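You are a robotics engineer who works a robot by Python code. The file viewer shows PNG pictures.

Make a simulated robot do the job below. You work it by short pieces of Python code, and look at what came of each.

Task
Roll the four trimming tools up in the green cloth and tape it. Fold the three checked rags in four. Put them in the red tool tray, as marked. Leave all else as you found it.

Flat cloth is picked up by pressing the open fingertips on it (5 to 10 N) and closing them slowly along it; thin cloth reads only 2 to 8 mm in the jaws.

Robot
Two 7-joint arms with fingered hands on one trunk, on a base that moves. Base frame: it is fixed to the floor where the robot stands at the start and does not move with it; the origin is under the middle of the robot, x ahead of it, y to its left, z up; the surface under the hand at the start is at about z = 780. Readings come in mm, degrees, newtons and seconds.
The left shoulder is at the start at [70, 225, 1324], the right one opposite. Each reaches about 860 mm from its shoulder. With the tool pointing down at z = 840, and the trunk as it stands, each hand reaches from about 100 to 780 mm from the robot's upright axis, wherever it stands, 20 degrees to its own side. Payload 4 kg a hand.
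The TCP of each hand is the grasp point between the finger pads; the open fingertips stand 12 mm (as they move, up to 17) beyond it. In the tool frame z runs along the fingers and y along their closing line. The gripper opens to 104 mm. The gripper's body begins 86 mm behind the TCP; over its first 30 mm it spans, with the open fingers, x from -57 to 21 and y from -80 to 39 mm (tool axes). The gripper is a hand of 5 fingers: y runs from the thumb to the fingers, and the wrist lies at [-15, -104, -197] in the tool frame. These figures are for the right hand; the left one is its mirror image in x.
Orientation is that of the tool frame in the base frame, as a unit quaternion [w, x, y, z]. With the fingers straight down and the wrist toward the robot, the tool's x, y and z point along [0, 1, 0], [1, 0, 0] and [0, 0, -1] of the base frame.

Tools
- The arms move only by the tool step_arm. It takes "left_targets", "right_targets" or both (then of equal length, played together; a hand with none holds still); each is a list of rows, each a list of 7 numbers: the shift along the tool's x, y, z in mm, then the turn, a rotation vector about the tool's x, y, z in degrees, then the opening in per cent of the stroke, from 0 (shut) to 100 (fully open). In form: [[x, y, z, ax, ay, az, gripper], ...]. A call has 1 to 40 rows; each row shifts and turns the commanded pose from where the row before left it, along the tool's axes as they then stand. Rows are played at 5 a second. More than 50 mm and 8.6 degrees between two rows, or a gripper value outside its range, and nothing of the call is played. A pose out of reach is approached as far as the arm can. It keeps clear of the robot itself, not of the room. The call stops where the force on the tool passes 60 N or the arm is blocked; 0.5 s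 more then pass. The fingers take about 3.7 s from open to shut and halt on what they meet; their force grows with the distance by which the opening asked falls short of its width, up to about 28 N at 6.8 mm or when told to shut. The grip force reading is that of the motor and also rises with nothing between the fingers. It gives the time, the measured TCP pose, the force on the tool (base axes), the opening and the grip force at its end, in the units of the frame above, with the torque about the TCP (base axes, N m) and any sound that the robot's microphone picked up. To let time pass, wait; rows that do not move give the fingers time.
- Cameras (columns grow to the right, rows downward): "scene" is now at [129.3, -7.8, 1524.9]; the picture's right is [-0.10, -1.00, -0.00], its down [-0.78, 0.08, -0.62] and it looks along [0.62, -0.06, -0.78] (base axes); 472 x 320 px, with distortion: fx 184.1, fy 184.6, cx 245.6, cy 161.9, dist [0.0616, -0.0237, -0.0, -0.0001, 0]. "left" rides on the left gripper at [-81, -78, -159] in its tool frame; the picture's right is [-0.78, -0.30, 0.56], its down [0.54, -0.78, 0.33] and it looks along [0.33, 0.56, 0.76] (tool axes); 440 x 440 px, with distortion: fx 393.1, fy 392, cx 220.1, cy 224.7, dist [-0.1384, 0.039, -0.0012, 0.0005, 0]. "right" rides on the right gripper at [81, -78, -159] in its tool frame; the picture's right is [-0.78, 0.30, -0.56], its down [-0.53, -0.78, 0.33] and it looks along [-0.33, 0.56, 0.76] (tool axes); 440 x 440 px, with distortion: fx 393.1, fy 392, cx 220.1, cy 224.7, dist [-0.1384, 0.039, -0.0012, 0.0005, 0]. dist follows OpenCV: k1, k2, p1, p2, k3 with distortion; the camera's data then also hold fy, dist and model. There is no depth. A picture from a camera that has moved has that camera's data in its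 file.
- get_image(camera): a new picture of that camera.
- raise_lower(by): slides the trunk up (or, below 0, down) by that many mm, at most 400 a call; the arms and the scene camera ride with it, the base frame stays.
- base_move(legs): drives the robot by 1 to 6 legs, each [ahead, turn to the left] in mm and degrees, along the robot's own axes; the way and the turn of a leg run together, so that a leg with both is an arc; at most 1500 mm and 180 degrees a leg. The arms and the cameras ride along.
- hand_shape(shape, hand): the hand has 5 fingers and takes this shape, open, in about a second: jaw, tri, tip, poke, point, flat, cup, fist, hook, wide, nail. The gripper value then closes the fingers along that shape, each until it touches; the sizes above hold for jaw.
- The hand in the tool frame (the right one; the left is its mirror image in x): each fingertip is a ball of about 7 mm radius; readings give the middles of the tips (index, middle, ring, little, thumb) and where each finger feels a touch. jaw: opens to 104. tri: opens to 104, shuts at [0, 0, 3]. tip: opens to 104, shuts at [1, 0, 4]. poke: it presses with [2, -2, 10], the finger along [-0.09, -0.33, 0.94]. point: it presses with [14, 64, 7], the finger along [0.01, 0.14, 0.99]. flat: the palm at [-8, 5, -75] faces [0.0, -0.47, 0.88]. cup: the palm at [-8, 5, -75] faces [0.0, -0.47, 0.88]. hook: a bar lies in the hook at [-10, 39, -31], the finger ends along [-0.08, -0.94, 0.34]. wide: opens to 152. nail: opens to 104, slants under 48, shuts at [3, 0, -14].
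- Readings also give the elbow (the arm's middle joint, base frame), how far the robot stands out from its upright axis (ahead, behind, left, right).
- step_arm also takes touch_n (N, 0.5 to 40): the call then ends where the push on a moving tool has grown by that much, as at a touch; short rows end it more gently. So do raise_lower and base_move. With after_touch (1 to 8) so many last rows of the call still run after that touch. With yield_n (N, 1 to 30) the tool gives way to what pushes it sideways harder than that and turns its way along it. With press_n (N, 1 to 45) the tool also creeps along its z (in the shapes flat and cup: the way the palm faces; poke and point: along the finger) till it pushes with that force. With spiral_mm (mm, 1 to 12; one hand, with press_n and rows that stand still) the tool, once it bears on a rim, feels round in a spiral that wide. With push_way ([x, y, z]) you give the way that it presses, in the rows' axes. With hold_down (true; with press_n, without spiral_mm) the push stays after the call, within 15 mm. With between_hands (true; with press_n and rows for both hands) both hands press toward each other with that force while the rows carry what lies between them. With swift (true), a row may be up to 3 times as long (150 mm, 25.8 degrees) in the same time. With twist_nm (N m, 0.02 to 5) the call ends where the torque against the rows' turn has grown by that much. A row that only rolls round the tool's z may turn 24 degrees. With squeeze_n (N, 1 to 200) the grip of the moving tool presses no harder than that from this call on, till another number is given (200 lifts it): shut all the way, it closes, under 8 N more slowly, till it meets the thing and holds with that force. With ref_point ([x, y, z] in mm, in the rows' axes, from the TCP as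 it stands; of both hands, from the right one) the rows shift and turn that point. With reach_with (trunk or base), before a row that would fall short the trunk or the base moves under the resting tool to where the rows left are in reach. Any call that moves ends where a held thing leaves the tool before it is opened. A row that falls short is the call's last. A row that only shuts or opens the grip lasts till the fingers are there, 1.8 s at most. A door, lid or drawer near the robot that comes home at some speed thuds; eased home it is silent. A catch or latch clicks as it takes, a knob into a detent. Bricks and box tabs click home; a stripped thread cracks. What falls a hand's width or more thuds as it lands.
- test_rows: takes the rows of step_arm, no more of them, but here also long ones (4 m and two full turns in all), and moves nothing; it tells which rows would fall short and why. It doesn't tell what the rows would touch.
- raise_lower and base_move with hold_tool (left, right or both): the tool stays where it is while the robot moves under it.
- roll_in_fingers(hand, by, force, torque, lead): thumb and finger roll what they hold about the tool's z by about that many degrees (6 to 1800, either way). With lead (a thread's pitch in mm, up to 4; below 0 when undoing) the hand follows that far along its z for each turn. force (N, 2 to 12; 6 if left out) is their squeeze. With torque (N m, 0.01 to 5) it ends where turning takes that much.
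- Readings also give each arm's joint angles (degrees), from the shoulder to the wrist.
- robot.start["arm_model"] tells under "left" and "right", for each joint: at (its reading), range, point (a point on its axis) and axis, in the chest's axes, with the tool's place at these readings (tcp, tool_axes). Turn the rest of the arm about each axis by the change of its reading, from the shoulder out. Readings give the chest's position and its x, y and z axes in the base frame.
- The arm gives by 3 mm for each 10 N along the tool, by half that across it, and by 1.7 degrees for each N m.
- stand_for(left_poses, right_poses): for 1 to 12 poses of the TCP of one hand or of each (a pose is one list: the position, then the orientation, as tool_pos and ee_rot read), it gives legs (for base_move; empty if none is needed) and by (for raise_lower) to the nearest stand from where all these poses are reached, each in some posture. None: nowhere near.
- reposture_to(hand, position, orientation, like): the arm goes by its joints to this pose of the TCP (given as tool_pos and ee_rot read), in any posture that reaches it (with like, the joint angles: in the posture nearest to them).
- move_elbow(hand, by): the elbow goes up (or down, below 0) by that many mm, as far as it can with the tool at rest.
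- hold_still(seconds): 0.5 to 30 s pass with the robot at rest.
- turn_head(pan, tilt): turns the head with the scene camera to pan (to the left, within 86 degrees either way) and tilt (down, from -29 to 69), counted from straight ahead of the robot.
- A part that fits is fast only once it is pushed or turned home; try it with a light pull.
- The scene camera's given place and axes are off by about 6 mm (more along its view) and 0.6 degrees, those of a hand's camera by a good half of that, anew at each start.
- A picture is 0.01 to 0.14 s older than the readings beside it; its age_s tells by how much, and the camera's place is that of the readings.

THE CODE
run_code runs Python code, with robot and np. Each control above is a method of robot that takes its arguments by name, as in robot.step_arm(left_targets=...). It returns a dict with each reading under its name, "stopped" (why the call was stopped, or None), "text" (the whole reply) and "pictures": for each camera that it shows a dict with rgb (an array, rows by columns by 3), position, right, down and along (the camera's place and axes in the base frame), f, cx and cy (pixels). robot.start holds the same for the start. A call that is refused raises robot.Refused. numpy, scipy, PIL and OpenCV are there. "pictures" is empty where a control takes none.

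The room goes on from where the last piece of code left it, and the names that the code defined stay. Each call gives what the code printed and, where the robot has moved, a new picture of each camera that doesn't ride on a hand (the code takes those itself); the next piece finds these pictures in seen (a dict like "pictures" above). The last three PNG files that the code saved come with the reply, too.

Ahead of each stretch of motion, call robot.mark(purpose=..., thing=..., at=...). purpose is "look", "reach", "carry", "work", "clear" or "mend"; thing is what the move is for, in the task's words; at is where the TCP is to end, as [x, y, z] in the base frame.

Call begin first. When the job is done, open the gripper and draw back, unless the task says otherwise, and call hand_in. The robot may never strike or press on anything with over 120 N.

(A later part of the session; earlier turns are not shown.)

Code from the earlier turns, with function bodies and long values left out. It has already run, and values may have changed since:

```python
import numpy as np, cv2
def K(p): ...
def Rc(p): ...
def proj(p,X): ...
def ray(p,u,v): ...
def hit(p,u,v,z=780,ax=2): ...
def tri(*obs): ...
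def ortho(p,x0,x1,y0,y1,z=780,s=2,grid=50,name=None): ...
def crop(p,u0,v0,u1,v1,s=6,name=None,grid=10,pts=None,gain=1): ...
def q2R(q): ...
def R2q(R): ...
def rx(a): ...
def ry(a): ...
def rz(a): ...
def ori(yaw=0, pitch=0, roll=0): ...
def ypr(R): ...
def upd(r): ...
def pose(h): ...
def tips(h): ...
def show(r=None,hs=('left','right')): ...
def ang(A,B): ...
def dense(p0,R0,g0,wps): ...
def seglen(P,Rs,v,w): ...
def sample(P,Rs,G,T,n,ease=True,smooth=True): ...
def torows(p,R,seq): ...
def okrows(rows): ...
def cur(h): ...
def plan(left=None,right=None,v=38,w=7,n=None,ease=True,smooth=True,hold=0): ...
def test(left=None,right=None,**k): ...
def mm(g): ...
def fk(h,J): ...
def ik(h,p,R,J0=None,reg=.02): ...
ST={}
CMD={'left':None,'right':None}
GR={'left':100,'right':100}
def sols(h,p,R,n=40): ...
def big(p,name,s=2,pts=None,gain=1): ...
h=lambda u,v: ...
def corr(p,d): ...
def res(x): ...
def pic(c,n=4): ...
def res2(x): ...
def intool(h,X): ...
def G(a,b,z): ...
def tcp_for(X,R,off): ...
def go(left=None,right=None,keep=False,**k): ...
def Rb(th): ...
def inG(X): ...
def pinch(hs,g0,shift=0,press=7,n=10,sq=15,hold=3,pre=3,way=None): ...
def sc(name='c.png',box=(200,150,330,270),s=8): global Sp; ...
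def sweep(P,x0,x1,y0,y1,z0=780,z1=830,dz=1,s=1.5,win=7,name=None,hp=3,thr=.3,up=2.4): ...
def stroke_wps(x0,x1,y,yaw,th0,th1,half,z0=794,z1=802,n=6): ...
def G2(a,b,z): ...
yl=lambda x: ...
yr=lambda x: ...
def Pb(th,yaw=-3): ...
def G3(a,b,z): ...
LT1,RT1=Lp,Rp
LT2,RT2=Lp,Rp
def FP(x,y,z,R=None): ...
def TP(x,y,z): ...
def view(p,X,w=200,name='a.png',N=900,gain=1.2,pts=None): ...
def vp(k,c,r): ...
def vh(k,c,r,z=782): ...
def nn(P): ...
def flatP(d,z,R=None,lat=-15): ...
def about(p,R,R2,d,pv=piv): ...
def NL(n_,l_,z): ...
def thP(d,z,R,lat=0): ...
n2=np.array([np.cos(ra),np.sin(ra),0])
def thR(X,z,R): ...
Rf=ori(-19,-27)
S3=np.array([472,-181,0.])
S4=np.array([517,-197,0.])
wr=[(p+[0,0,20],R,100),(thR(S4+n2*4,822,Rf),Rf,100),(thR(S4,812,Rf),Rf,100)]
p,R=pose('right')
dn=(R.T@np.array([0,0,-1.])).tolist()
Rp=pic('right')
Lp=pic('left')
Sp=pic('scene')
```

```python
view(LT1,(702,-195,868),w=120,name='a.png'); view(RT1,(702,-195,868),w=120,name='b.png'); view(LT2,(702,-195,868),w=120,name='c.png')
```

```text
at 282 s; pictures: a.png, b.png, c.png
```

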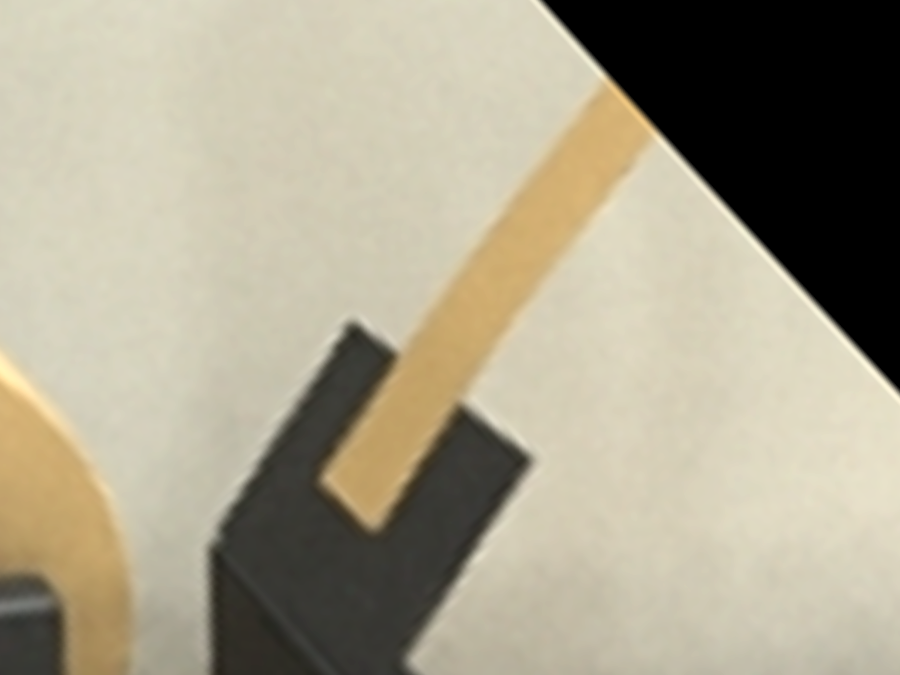

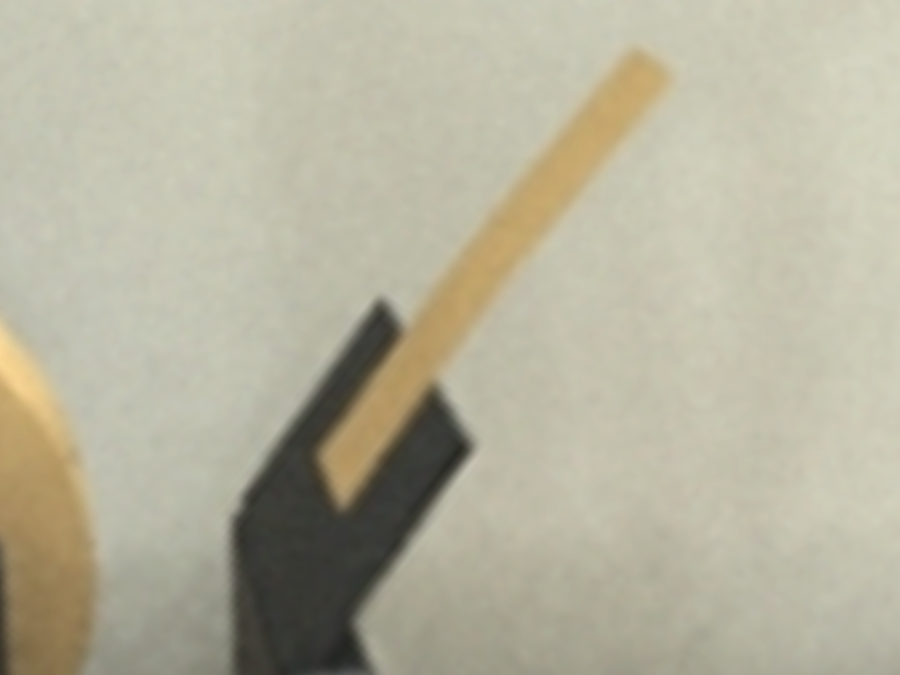

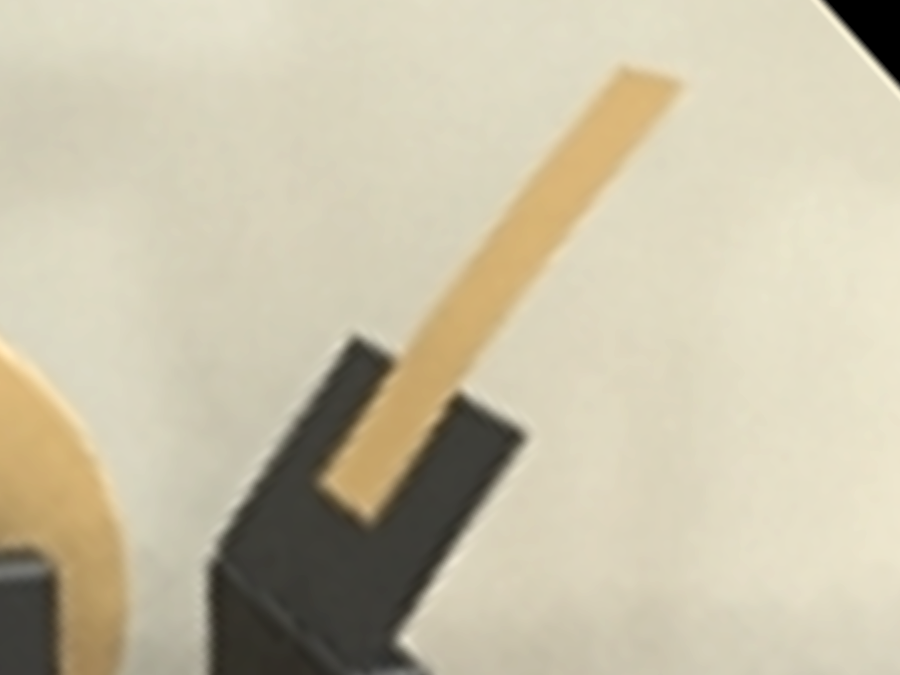

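```python
obs={'lowfar':[vp('a',318,482),vp('b',316,457),vp('c',318,482)],'lownear':[vp('a',376,535),vp('b',343,514),vp('c',371,526)],
'topfar':[vp('b',637,45),vp('c',623,65)],'topnear':[vp('b',674,76),vp('c',684,84)],'rampfar':[vp('a',352,320),vp('b',381,297),vp('c',356,334)],'rampnear':[vp('a',533,459),vp('b',473,445),vp('c',526,433)]}
for k,o in obs.items(): print(k,tri(*o))
Sp=pic('scene',8); view(Sp,(702,-195,868),w=160,name='a.png',gain=1.0); big(Lp,'b.png')
```

```text
lowfar (array([ 706.8, -177.8,  849.1]), [0.9, 1.6, 0.7])
lownear (array([ 684.8, -178.8,  848. ]), [0.8, 1.6, 0.8])
topfar (array([ 713.2, -223. ,  903.6]), [1.2, 1.2])
topnear (array([ 690.3, -222.8,  903.3]), [1.3, 1.3])
rampfar (array([ 731.3, -190.2,  864.7]), [0.9, 1.8, 0.9])
rampnear (array([ 661.7, -191.7,  863.6]), [0.8, 1.5, 0.6])
at 282 s; pictures: a.png, b.png
```

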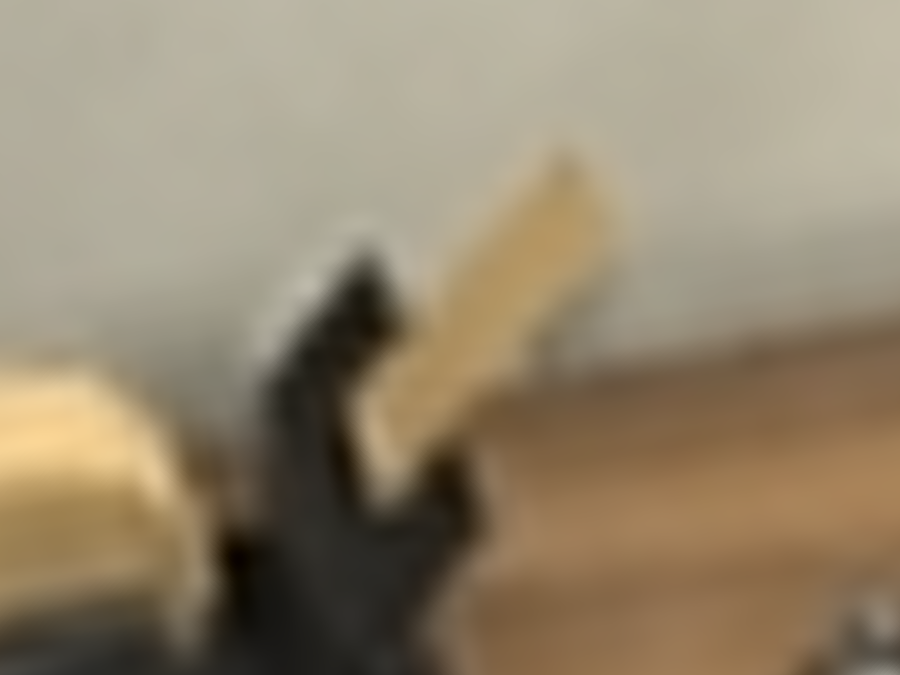

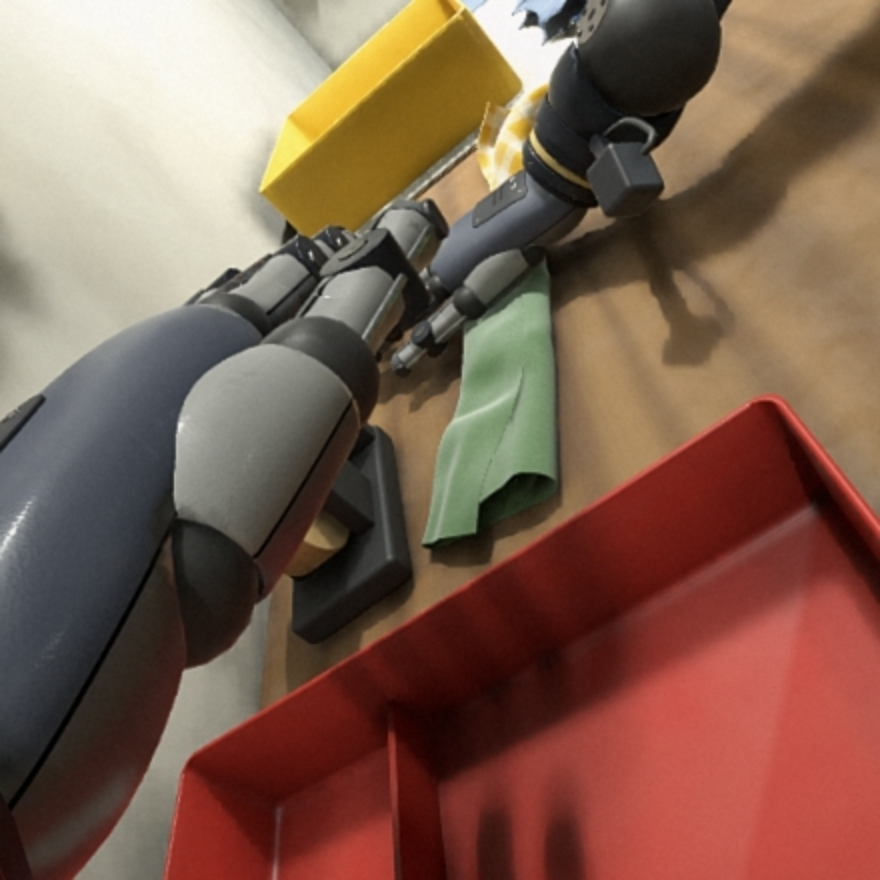

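```python
crop(Sp,100,235,400,320,s=3,name='a.png',grid=20,gain=1.6)
for u,v in[(365,560),(628,547),(495,568)]: print(hit(Sp,*h(u,v),0))
u_=np.array([-0.04,0.63,-0.775]); u_/=np.linalg.norm(u_)
Rg=ori(88,-39); print(Rg[:,2],Rg[:,1])
G=np.array([702,-223,903.5])+u_*12
def pq(p,R): return [*map(float,p),*map(float,R2q(R))]
Rap=ori(-17,-35)
Rpt=ori(-72,-12)
r=robot.stand_for(right_poses=[pq(G,Rg),pq(G-u_*50,Rg),pq([548,-165,818],Rap)],left_poses=[pq(np.array([590,-180,800])-Rpt@np.array([-14,64,7]),Rpt)])
print(r['text'])
```

```text
[352.8 407.3   0. ]
[ 300.5 -509.3    0. ]
[283.  -36.4   0. ]
[ 0.   0.6 -0.8] [0.  0.8 0.6]
legs: [[0.0, -18.4], [237.2, 0.0], [0.0, 18.4]]
by: -100.0
at 282 s; pictures: scene, a.png
```

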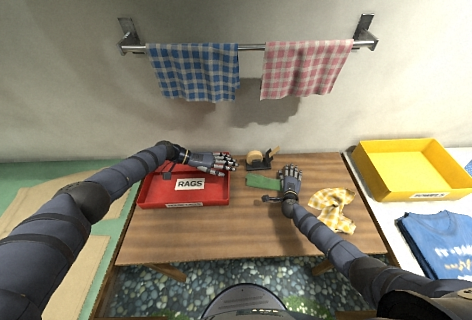

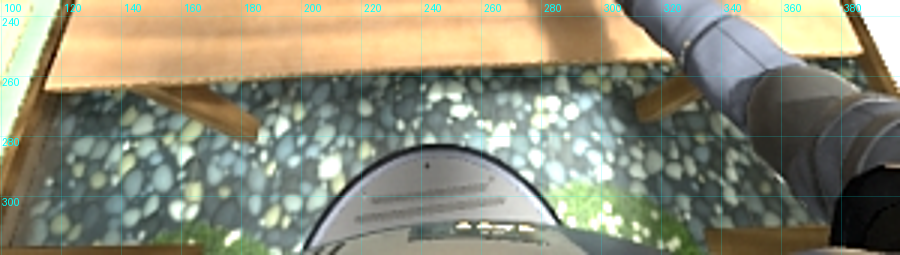

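```python
for dx,dz in[(100,-100),(110,-150),(120,-120),(80,-200),(60,-250)]:
    o=np.array([dx,0,dz]); out=[]
    for P_,R_,J0 in[(G,Rg,[30,30,-25,45,115,-80,-115]),(G-u_*45,Rg,[30,30,-25,45,115,-80,-115]),(np.array([548,-165,818]),Rap,[0,20,-37,80,120,45,-80])]:
        J,e=ik('right',P_-o,R_,J0); out.append((J.round().astype(int).tolist(),round(e,1)))
    J,e=ik('left',np.array([590,-180,800])-Rpt@np.array([-14,64,7])-o,Rpt); out.append((J.round().astype(int).tolist(),round(e,1)))
    print(dx,dz,out)
```

```text
100 -100 [([51, 27, -29, 33, 114, -94, -101], np.float64(0.0)), ([53, 30, -28, 35, 115, -97, -98], np.float64(0.0)), ([-10, 22, -40, 116, 122, 64, -104], np.float64(0.0)), ([37, 12, -62, 83, -126, 45, 158], np.float64(0.1))]
110 -150 [([47, 32, -27, 50, 117, -91, -90], np.float64(0.0)), ([51, 35, -27, 49, 118, -94, -88], np.float64(0.0)), ([-10, 23, -40, 126, 126, 70, -112], np.float64(0.0)), ([38, 13, -60, 92, -129, 53, 164], np.float64(0.0))]
120 -120 [([45, 32, -27, 49, 117, -90, -94], np.float64(0.0)), ([47, 35, -26, 49, 118, -94, -91], np.float64(0.0)), ([-13, 23, -40, 122, 122, 67, -106], np.float64(0.0)), ([33, 13, -59, 90, -131, 51, 161], np.float64(0.0))]
80 -200 [([57, 30, -28, 42, 116, -94, -88], np.float64(0.0)), ([61, 32, -28, 40, 116, -98, -86], np.float64(0.0)), ([-1, 22, -40, 130, 134, 77, -120], np.float64(0.0)), ([49, 15, -64, 91, -121, 53, 168], np.float64(0.0))]
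60 -250 [([64, 28, -29, 37, 115, -96, -85], np.float64(0.0)), ([70, 29, -29, 31, 114, -101, -85], np.float64(0.0)), ([7, 21, -39, 133, 141, 84, -127], np.float64(0.0)), ([59, 16, -68, 90, -114, 52, 171], np.float64(0.0))]
at 282 s; pictures: none, as the robot has not moved
```

```python
p,R=pose('right')
robot.mark(purpose='work',thing='green cloth',at=(p+n2*16).tolist())
r=go(right=[(p+n2*17,R,100)],n=4,ease=False,press_n=6,push_way=dn)
p,R=pose('right')
robot.mark(purpose='reach',thing='tape',at=(G-u_*45).tolist())
wr=[(p+[0,0,30],R,100),((590,-290,850),ori(15,-30),100),((585,-320,925),ori(62,-36),100)]
test(right=wr)
r=go(right=wr)
r=upd(robot.hand_shape(shape='tip',hand='right')); GR['right']=100
Rp=pic('right'); Lp=pic('left')
view(Rp,(570,-190,790),w=260,name='a.png'); view(Lp,(580,-170,790),w=200,name='b.png'); Sp=pic('scene'); ortho(Sp,440,740,-350,-10,z=790,s=2.8,name='c.png',grid=20)
```

```text
t 283.2 stopped None
  right [ 609.1 -260.   736.3] ypr [-19.  -27.1   0.1] F [-2.6, -2.8, 6.7] gap 96.0 grip 0.0 J [17, 15, -35, 55, 122, 35, -79] elb [178.0, -300.0, 1022.0]
15 rows: every row is in reach
right fingertips at the last pose, as now bent (base frame): [[603.0, -256.0, 998.0], [628.0, -258.0, 1000.0], [642.0, -275.0, 998.0], [651.0, -308.0, 996.0], [557.0, -282.0, 993.0]]
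t 286.9 stopped None
  right [ 584.  -318.5  921.8] ypr [ 62.4 -35.6  -0.6] F [-0.8, -1.4, -1.2] gap 96.0 grip 0.0 J [33, 45, -37, 50, 136, -65, -103] elb [216.0, -448.0, 1129.0]
at 290 s; pictures: scene, a.png, b.png, c.png
```

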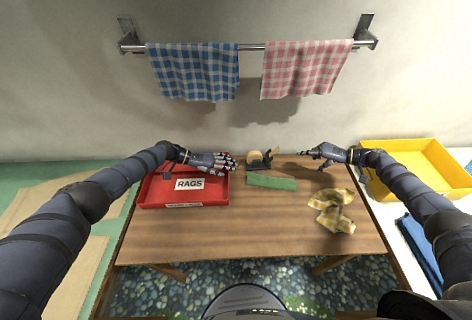

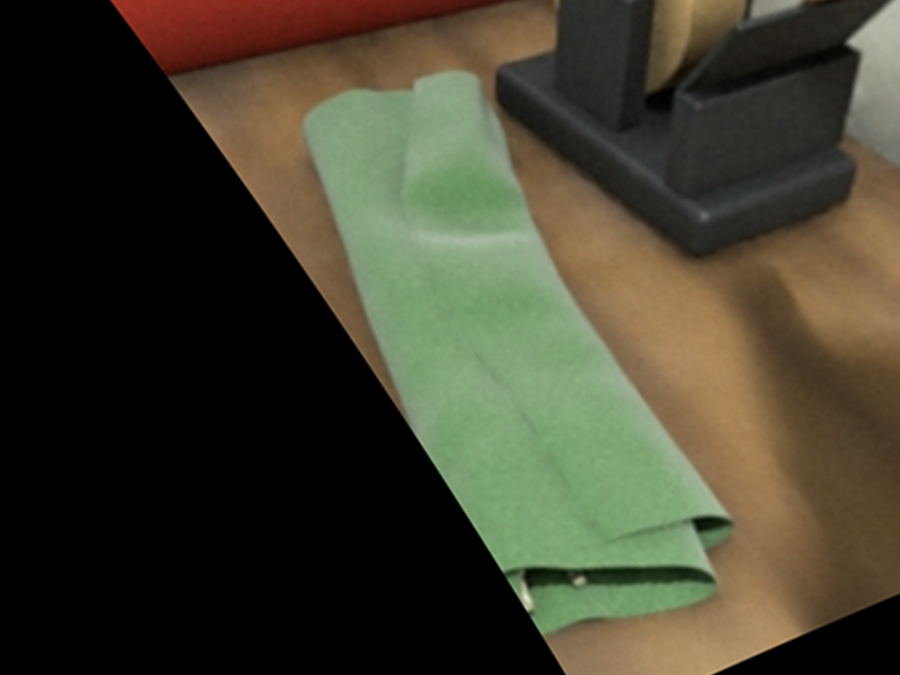

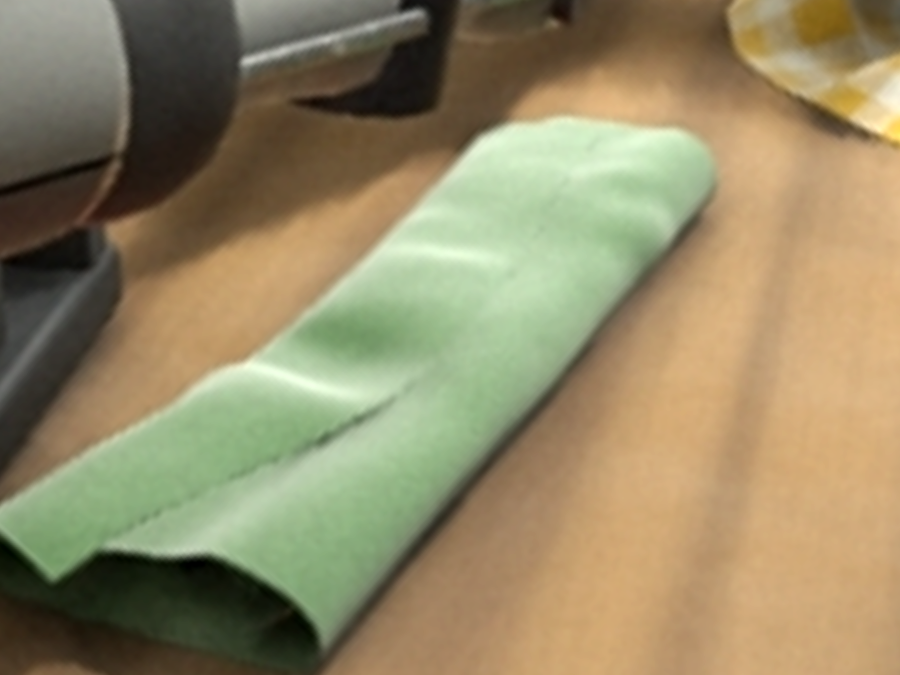

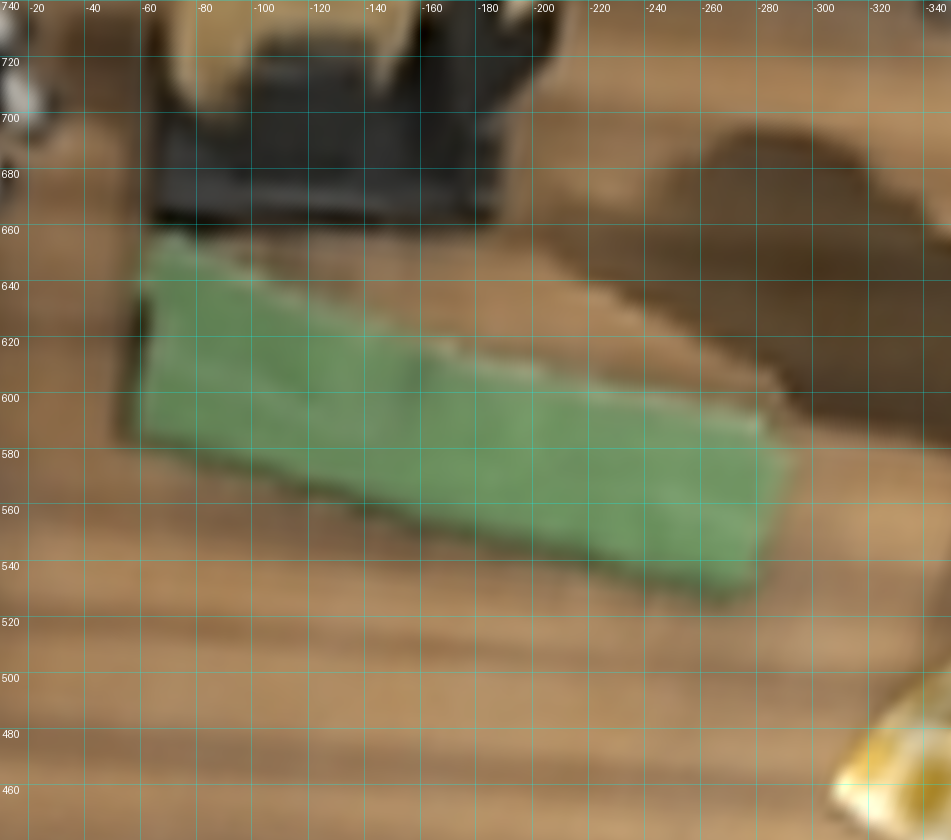

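```python
for c,r_ in[(412,82),(405,205),(445,285),(476,352),(520,412),(570,490),(605,540)]: print('seam',[vh('a',c,r_,z).tolist() for z in(797,800)])
for c,r_ in[(360,410),(415,378),(480,300),(540,232),(592,147)]: print('seamL',[vh('b',c,r_,z).tolist() for z in(797,800)])
for c,r_ in[(530,232),(580,318),(650,415),(730,520)]: print('far',vh('a',c,r_,793))
for c,r_ in[(345,240),(380,345),(415,430)]: print('near',vh('a',c,r_,789))
print('tip',vh('a',530,608,790),vh('a',580,582,790),'mouth',vh('a',545,632,783),vh('a',620,617,783),vh('a',716,585,790))
DC0=vh('a',700,252,781); print('disp corner',DC0)
robot.mark(purpose='reach',thing='tape',at=(G-u_*45).tolist())
r=upd(robot.raise_lower(by=-120,hold_tool='both')); show(r)
r=upd(robot.base_move(legs=[[110,0]],hold_tool='left')); show(r); print(ST['robot x, y, heading'],ST['chest position'])
Rp=pic('right'); big(Rp,'a.png'); Sp=pic('scene'); big(Sp,'b.png')
```

```text
seam [[630.5, -58.3, 797.0], [627.7, -63.4, 800.0]]
seam [[587.2, -132.0, 797.0], [585.1, -136.1, 800.0]]
seam [[576.7, -175.8, 797.0], [574.7, -179.3, 800.0]]
seam [[568.7, -206.6, 797.0], [566.8, -209.6, 800.0]]
seam [[566.0, -233.0, 797.0], [564.2, -235.6, 800.0]]
seam [[561.4, -262.1, 797.0], [559.7, -264.3, 800.0]]
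seam [[559.4, -279.0, 797.0], [557.7, -281.0, 800.0]]
seamL [[590.3, -123.6, 797.0], [589.2, -118.6, 800.0]]
seamL [[581.8, -138.3, 797.0], [580.8, -133.1, 800.0]]
seamL [[574.0, -175.4, 797.0], [573.1, -169.6, 800.0]]
seamL [[565.5, -212.8, 797.0], [564.7, -206.4, 800.0]]
seamL [[558.8, -266.6, 797.0], [558.1, -259.5, 800.0]]
far [ 617.  -160.5  793. ]
far [ 605.3 -204.8  793. ]
far [ 597.4 -247.7  793. ]
far [ 591.3 -286.5  793. ]
near [ 566.3 -129.4  789. ]
near [ 551.5 -182.   789. ]
near [ 543.2 -217.8  789. ]
tip [ 537.1 -282.1  790. ] [ 551.1 -281.7  790. ] mouth [ 539.6 -285.1  783. ] [ 556.9 -290.4  783. ] [ 577.5 -298.2  790. ]
disp corner [ 669.2 -184.2  781. ]
t 292.3 stopped None
  left [583.5  70.  879.8] ypr [-95.1 -21.8   0.4] F [0.8, 0.5, 0.6] gap 0.0 grip 0.1 J [68, 31, -83, 61, -44, 61, 92] elb [343.0, 376.0, 1097.0]
  right [ 584.3 -318.4  922.2] ypr [ 62.2 -35.6  -0.4] F [-0.2, -1.4, -2.8] gap 94.2 grip 0.0 J [36, 57, -38, 71, 138, -59, -87] elb [194.0, -495.0, 1062.0]
t 295.4 stopped None
  left [583.   69.5 879.7] ypr [-95.2 -21.8   0.4] F [0.3, 1.3, -0.4] gap 0.0 grip 0.1 J [65, 46, -86, 93, -49, 46, 101] elb [400.0, 450.0, 1104.0]
  right [ 693.1 -319.1  921.9] ypr [ 62.1 -35.6  -0.5] F [-1.5, -0.1, -1.5] gap 94.2 grip 0.0 J [36, 57, -38, 71, 138, -59, -87] elb [304.0, -495.0, 1061.9]
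[112.3, 1.3, -0.1] [109.6, -0.1, 1205.9]
at 297 s; pictures: scene, a.png, b.png
```

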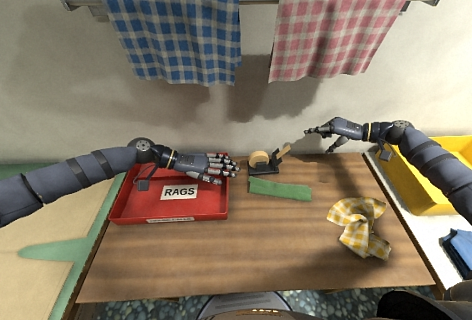

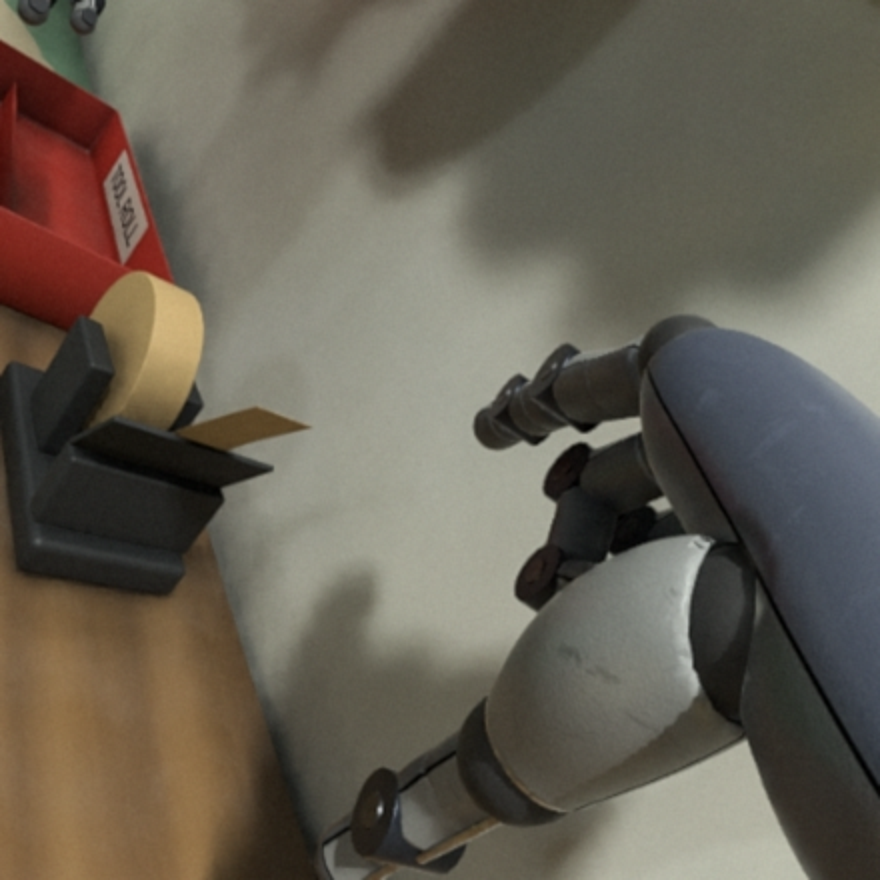

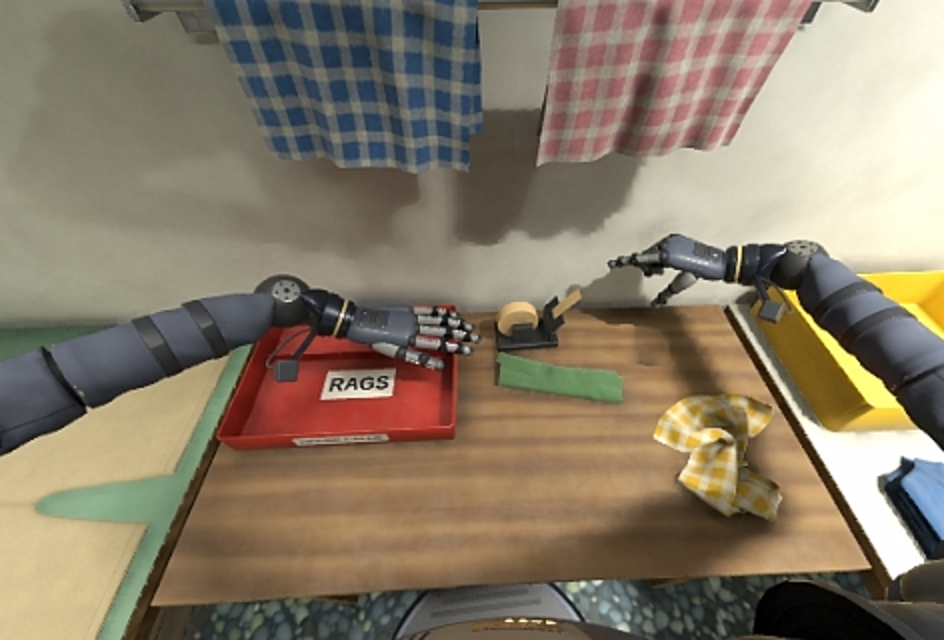

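```python
view(Rp,(700,-205,870),w=130,name='a.png')
print('corner',hit(Rp,*h(20,571),781),DC0)
tn=tri(*obs['topnear'],(Rp,*h(258,407))); tf=tri(*obs['topfar'],(Rp,*h(312,428))); print(tn,tf)
print(tri(*obs['rampfar'],(Rp,*h(273,468))),tri(*obs['rampnear'],(Rp,*h(115,418))))
view(Sp,(702,-195,868),w=160,name='b.png',gain=1.0,pts=[tn[0],tf[0]])
```

```text
corner [ 665.3 -187.6  781. ] [ 669.2 -184.2  781. ]
(array([ 685.9, -221.5,  903.8]), [1.4, 1.3, 0.2]) (array([ 708.7, -221.7,  904.1]), [1.4, 1.1, 0.3])
(array([ 731.7, -190.4,  864.5]), [0.8, 1.9, 0.8, 0.3]) (array([ 661.7, -191.7,  863.7]), [1.0, 1.3, 0.8, 0.5])
at 297 s; pictures: a.png, b.png
```

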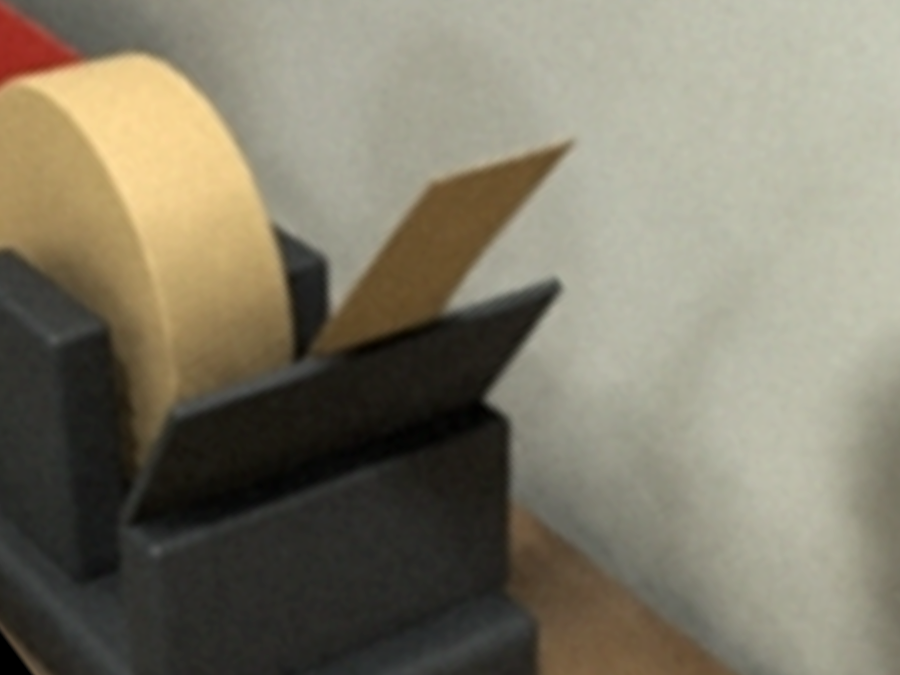

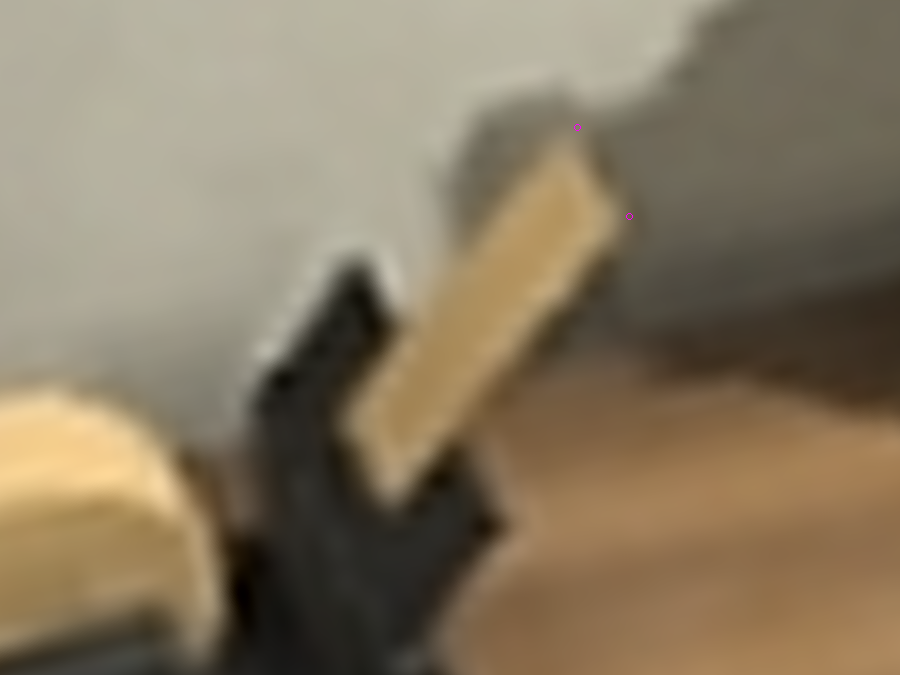

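```python
E1=(tn[0]+tf[0])/2; u_=np.array([695.8,-178.3,848.5])-E1; print(np.linalg.norm(u_)); u_/=np.linalg.norm(u_)
Rg=ori(90,-39.5); G=E1+u_*7.5-Rg[:,0]*1.0; print(G)
wr=[(G-u_*48+[0,-8,-4],ori(86,-39),45),(G-u_*24,Rg,28)]
test(right=wr+[(G,Rg,28)])
ra=np.radians(-13); n3=np.array([np.cos(ra),np.sin(ra),0]); a3=np.array([-n3[1],n3[0],0])
SE=np.array([572,-190,798.])   # seam
PT=np.array([-14,64,7.])
for yw,pt in[(-72,-12),(-80,-15),(-90,-20)]:
    Rpt=ori(yw,pt); Pp=SE+n3*24-Rpt@PT
    print(yw,pt,Pp.round(), 'cam',(Pp+Rpt@np.array([-81,-78,-159])).round())
    test(left=[(Pp+[-5,45,60],Rpt,100),(Pp,Rpt,100)])
    print(ik('left',Pp,Rpt)[0].round(), ik('left',Pp,Rpt,[40,10,-60,90,50,-50,-20])[0].round())
```

```text
70.36932925643106
[ 698.1 -217.   898. ]
7 rows: right hand would fall short: row 3, 4, 5, 6 (row 3: the arm is stretched; short by 8.0 mm and 1.0 degrees; no clear posture reaches the last pose from here; it does with the base 100.0 mm ahead and 0.0 to the left and the trunk moved by -150.0; with reach_with the robot looks for a place from which the rows are in reach)
right fingertips at the last pose, as now bent (base frame): [[806.0, -170.0, 929.0], [816.0, -249.0, 928.0], [832.0, -257.0, 932.0], [843.0, -262.0, 938.0], [807.0, -262.0, 855.0]]
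-72 -12 [ 589. -130.  792.] cam [478. -51. 931.]
9 rows: every row is in reach
left fingertips at the last pose, as now bent (base frame): [[605.0, -218.0, 835.0], [630.0, -221.0, 833.0], [647.0, -206.0, 835.0], [662.0, -176.0, 842.0], [564.0, -187.0, 849.0]]
[  46.   14.  -75.   85. -125.   40.  170.] [ 36.  10. -61.  85.  51. -48. -19.]
-80 -15 [ 598. -130.  788.] cam [498. -30. 922.]
9 rows: every row is in reach
left fingertips at the last pose, as now bent (base frame): [[601.0, -218.0, 836.0], [626.0, -224.0, 835.0], [645.0, -211.0, 836.0], [663.0, -183.0, 842.0], [565.0, -180.0, 848.0]]
[  65.   14. -101.   78.  -88.   19.  152.] [ 38.   9. -59.  79.  65. -48. -38.]
-90 -20 [ 609. -133.  783.] cam [528.  -5. 905.]
9 rows: every row is in reach
left fingertips at the last pose, as now bent (base frame): [[597.0, -215.0, 838.0], [621.0, -226.0, 838.0], [641.0, -216.0, 838.0], [664.0, -191.0, 842.0], [568.0, -170.0, 846.0]]
[ 61.  12. -94.  67. -56.  30. 109.] [ 37.   4. -50.  67.  79. -56. -64.]
at 299 s; pictures: scene
```

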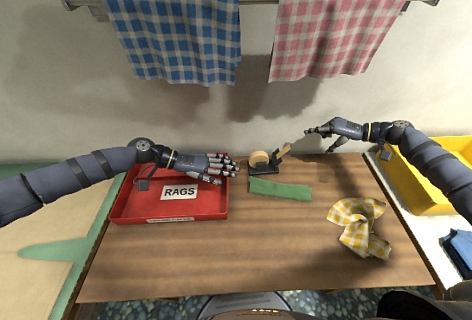

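```python
_test=test
def test(left=None,right=None,keep=False,**k):
    if not keep:
        for hh in('left','right'): CMD[hh]=None
    return _test(left,right,**k)
test(right=wr+[(G,Rg,28)])
Rpt=ori(-80,-15); Pp=SE+n3*24-Rpt@PT
Rap=ori(-13,-35)
test(right=wr+[(G,Rg,28),(G+[0,-20,45],Rg,0),((600,-250,920),ori(40,-36),0),(SE-n3*25+[0,0,60],Rap,0),(SE-n3*25+[0,0,20],Rap,0)])
```

```text
7 rows: every row is in reach
right fingertips at the last pose, as now bent (base frame): [[697.0, -171.0, 933.0], [707.0, -250.0, 931.0], [723.0, -258.0, 935.0], [734.0, -263.0, 941.0], [698.0, -262.0, 858.0]]
24 rows: every row is in reach
right fingertips at the last pose, as now bent (base frame): [[596.0, -194.0, 850.0], [517.0, -186.0, 854.0], [505.0, -200.0, 858.0], [499.0, -210.0, 864.0], [501.0, -174.0, 782.0]]
at 302 s; pictures: scene
```

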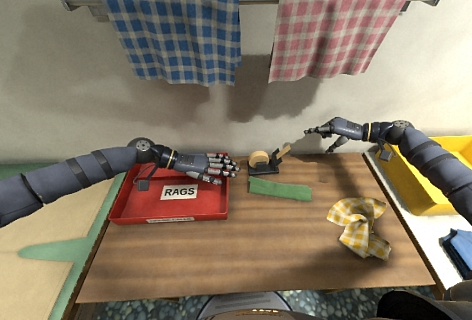

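```python
robot.mark(purpose='reach',thing='tape',at=G.tolist())
r=upd(robot.hand_shape(shape='point',hand='left')); GR['left']=100
Wl=np.array([580,-60,855.])
r=go(left=[((582,10,880),ori(-88,-18),100),(Wl,Rpt,100)],right=wr,n=12,hold=2)
print(ST['right_fingertips'],ST['left_fingertips'])
Rp=pic('right'); Lp=pic('left'); p,R=pose('right')
view(Rp,E1,w=120,name='a.png',pts=[G+Rg@np.array([1,0,4]),E1]); big(Lp,'b.png')
```

```text
t 305.8 stopped None
  left [580.1 -59.5 854.6] ypr [-79.9 -14.9  -0.2] F [1.0, 0.4, 0.3] gap 96.0 grip 0.0 J [85, 26, -117, 98, -82, 10, 160] elb [483.0, 351.0, 1168.0]
  right [ 698.9 -231.7  916.4] ypr [ 89.8 -39.5   0.2] F [-1.7, -2.1, -0.5] gap 28.1 grip 0.0 J [53, 36, -44, 43, 131, -91, -98] elb [409.0, -408.0, 1053.0]
   * left_mean force: [1.08, 1.12, 0.01]
   * right_mean force: [-1.5, -2.05, -0.47]
[[0.1, 22.0, 5.0], [-8.3, -4.1, -46.8], [-25.4, -7.0, -55.0], [-35.6, -7.6, -61.9], [0.3, -22.3, 3.1]] [[-13.5, 62.6, 0.0], [10.2, -7.5, -56.8], [24.5, -9.6, -63.0], [36.9, -10.1, -67.5], [-16.9, 30.6, -26.8]]
at 306 s; pictures: scene, a.png, b.png
```

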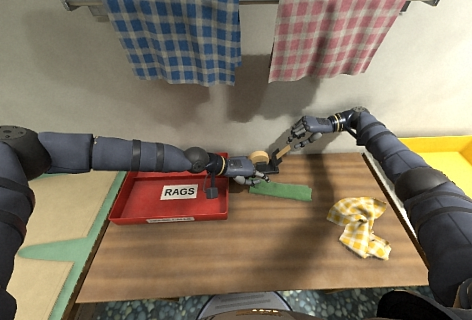

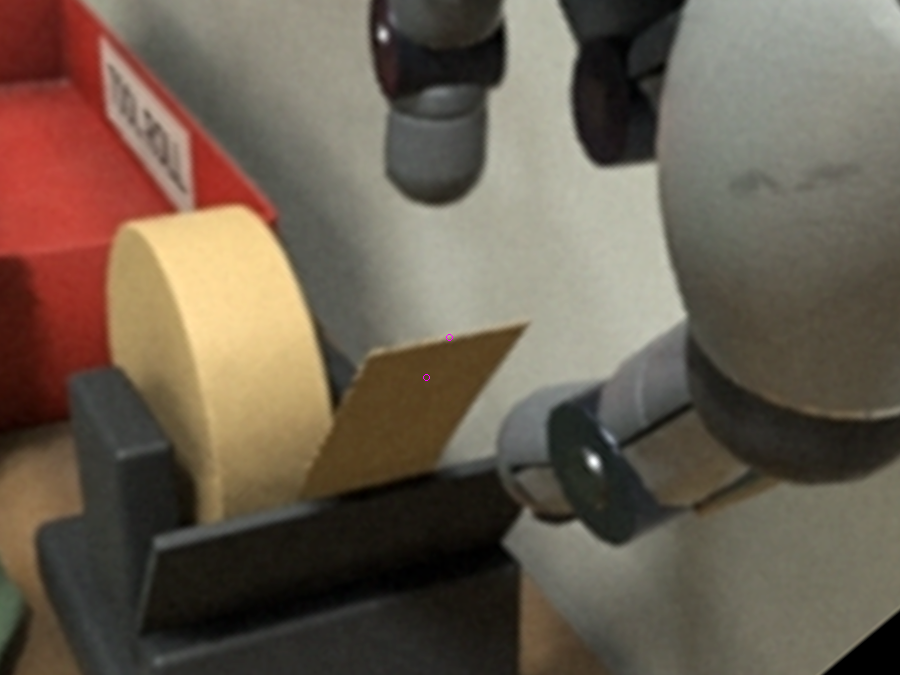

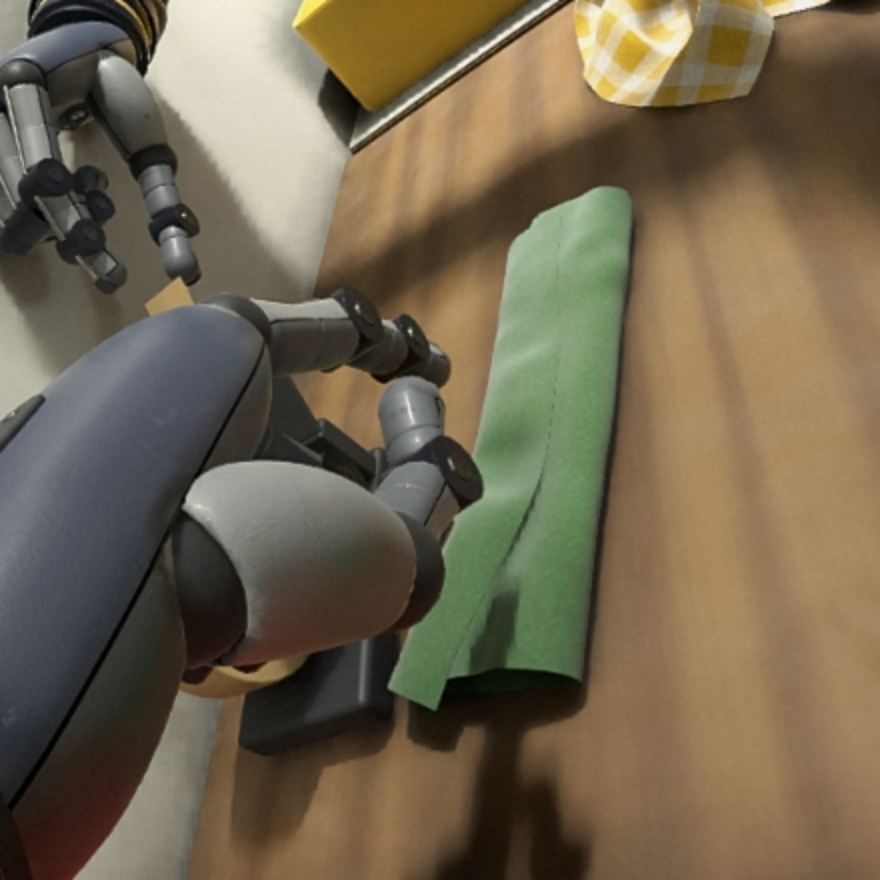

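```python
m_=Rg[:,1]
r=go(right=[(G,Rg,22)],n=3,hold=0,keep=True,quiet=True)
r=upd(robot.step_arm(right_targets=[[0,0,0,0,0,0,12],[0,0,0,0,0,0,0],[0,0,0,0,0,0,0],[0,0,0,0,0,0,0]],squeeze_n=12)); GR['right']=0; show(r,('right',))
Rp=pic('right'); view(Rp,E1,w=120,name='a.png')
robot.mark(purpose='carry',thing='tape',at=(G+m_*50).tolist())
r=go(right=[(G+m_*15+u_*3,Rg,0),(G+m_*34+u_*5,Rg,0),(G+m_*52-u_*8,Rg,0)],n=10,keep=True,hold=1)
Rp=pic('right'); p,R=pose('right'); view(Rp,p+R[:,2]*30,w=160,name='b.png'); Lp=pic('left'); big(Lp,'c.png')
```

```text
t 309.2 stopped None
  right [ 697.8 -217.   898.1] ypr [ 89.8 -39.5   0.2] F [-1.9, -1.6, -1.3] gap 0.0 grip 12.4 J [52, 34, -44, 43, 130, -89, -99] elb [409.0, -400.0, 1044.0]
   * left_mean force: [1.09, 0.33, 0.17]
   * right_mean force: [-1.66, -1.64, -1.36]
t 311.5 stopped None
  right [ 698.6 -182.3  937.6] ypr [ 89.8 -39.5   0.2] F [-0.4, -2.3, -1.7] gap 0.0 grip 12.3 J [52, 36, -45, 55, 132, -83, -91] elb [404.0, -410.0, 1049.0]
at 313 s; pictures: scene, a.png, b.png, c.png
```

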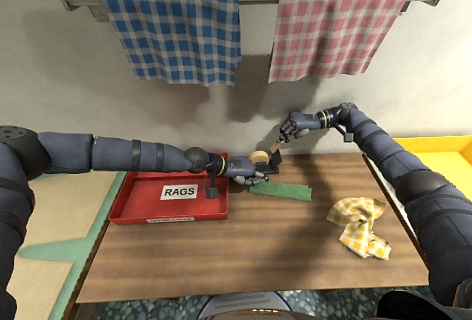

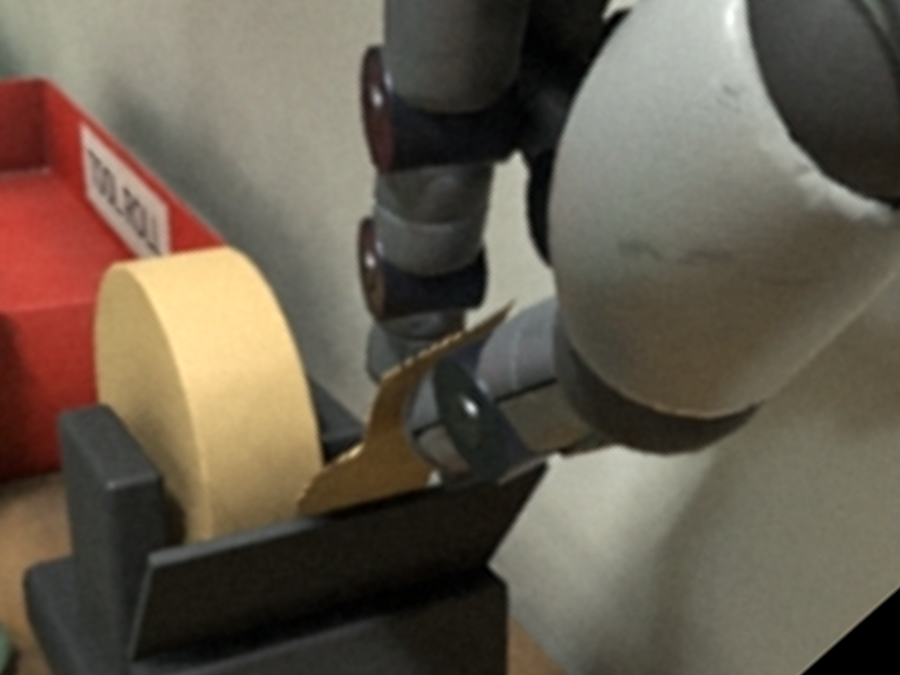

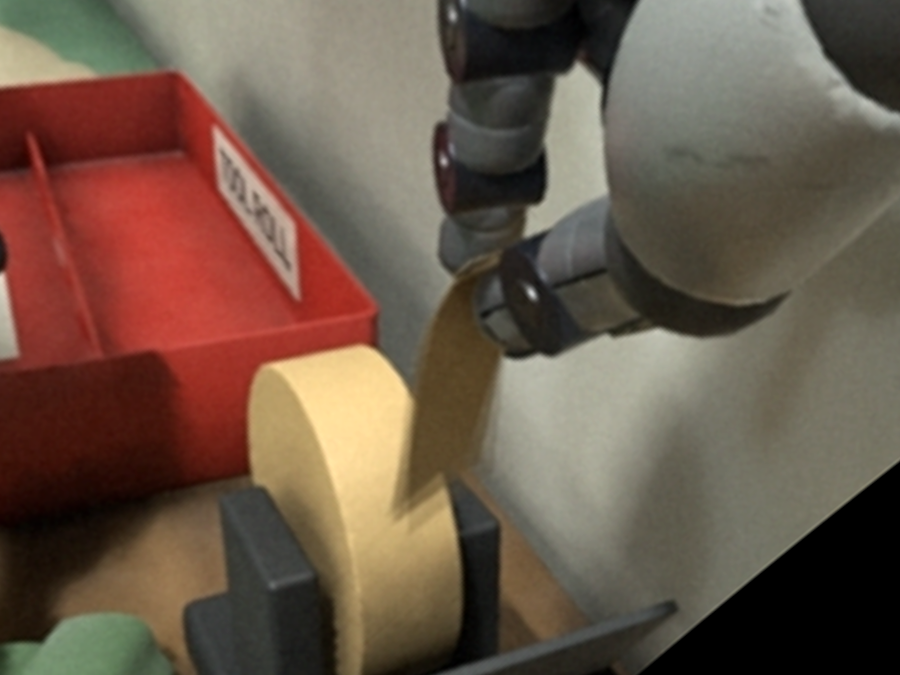

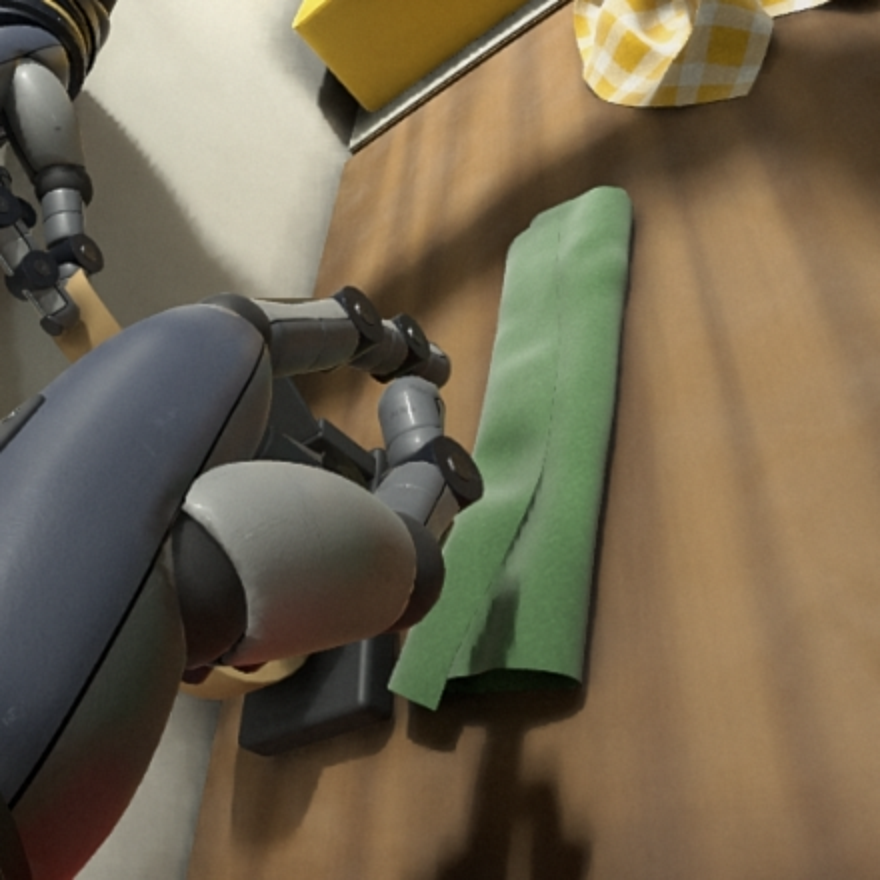

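```python
Rp=pic('right'); Sp=pic('scene',8); view(Rp,p+R[:,2]*30,w=120,name='a.png'); view(Sp,p+R[:,2]*30,w=140,name='b.png',gain=1.0)
print(ST['right_fingertips'])
for pt in(-45,-52):
    Rap=ori(-13,pt)
    test(right=[((640,-225,945),ori(60,-41),0),((560,-215,915),ori(15,-45),0),(SE-n3*10+[0,0,75],Rap,0),(SE-n3*28+[0,0,22],Rap,0)])
```

```text
[[1.3, 4.7, 3.9], [-8.2, -2.2, -59.0], [-25.2, -3.5, -64.7], [-36.9, -7.0, -70.4], [-1.2, -7.6, 3.8]]
19 rows: every row is in reach
right fingertips at the last pose, as now bent (base frame): [[551.0, -184.0, 820.0], [500.0, -182.0, 860.0], [491.0, -197.0, 863.0], [484.0, -208.0, 865.0], [542.0, -184.0, 813.0]]
19 rows: every row is in reach
right fingertips at the last pose, as now bent (base frame): [[551.0, -184.0, 821.0], [496.0, -181.0, 854.0], [487.0, -196.0, 856.0], [479.0, -206.0, 858.0], [543.0, -184.0, 813.0]]
at 313 s; pictures: scene, a.png, b.png
```

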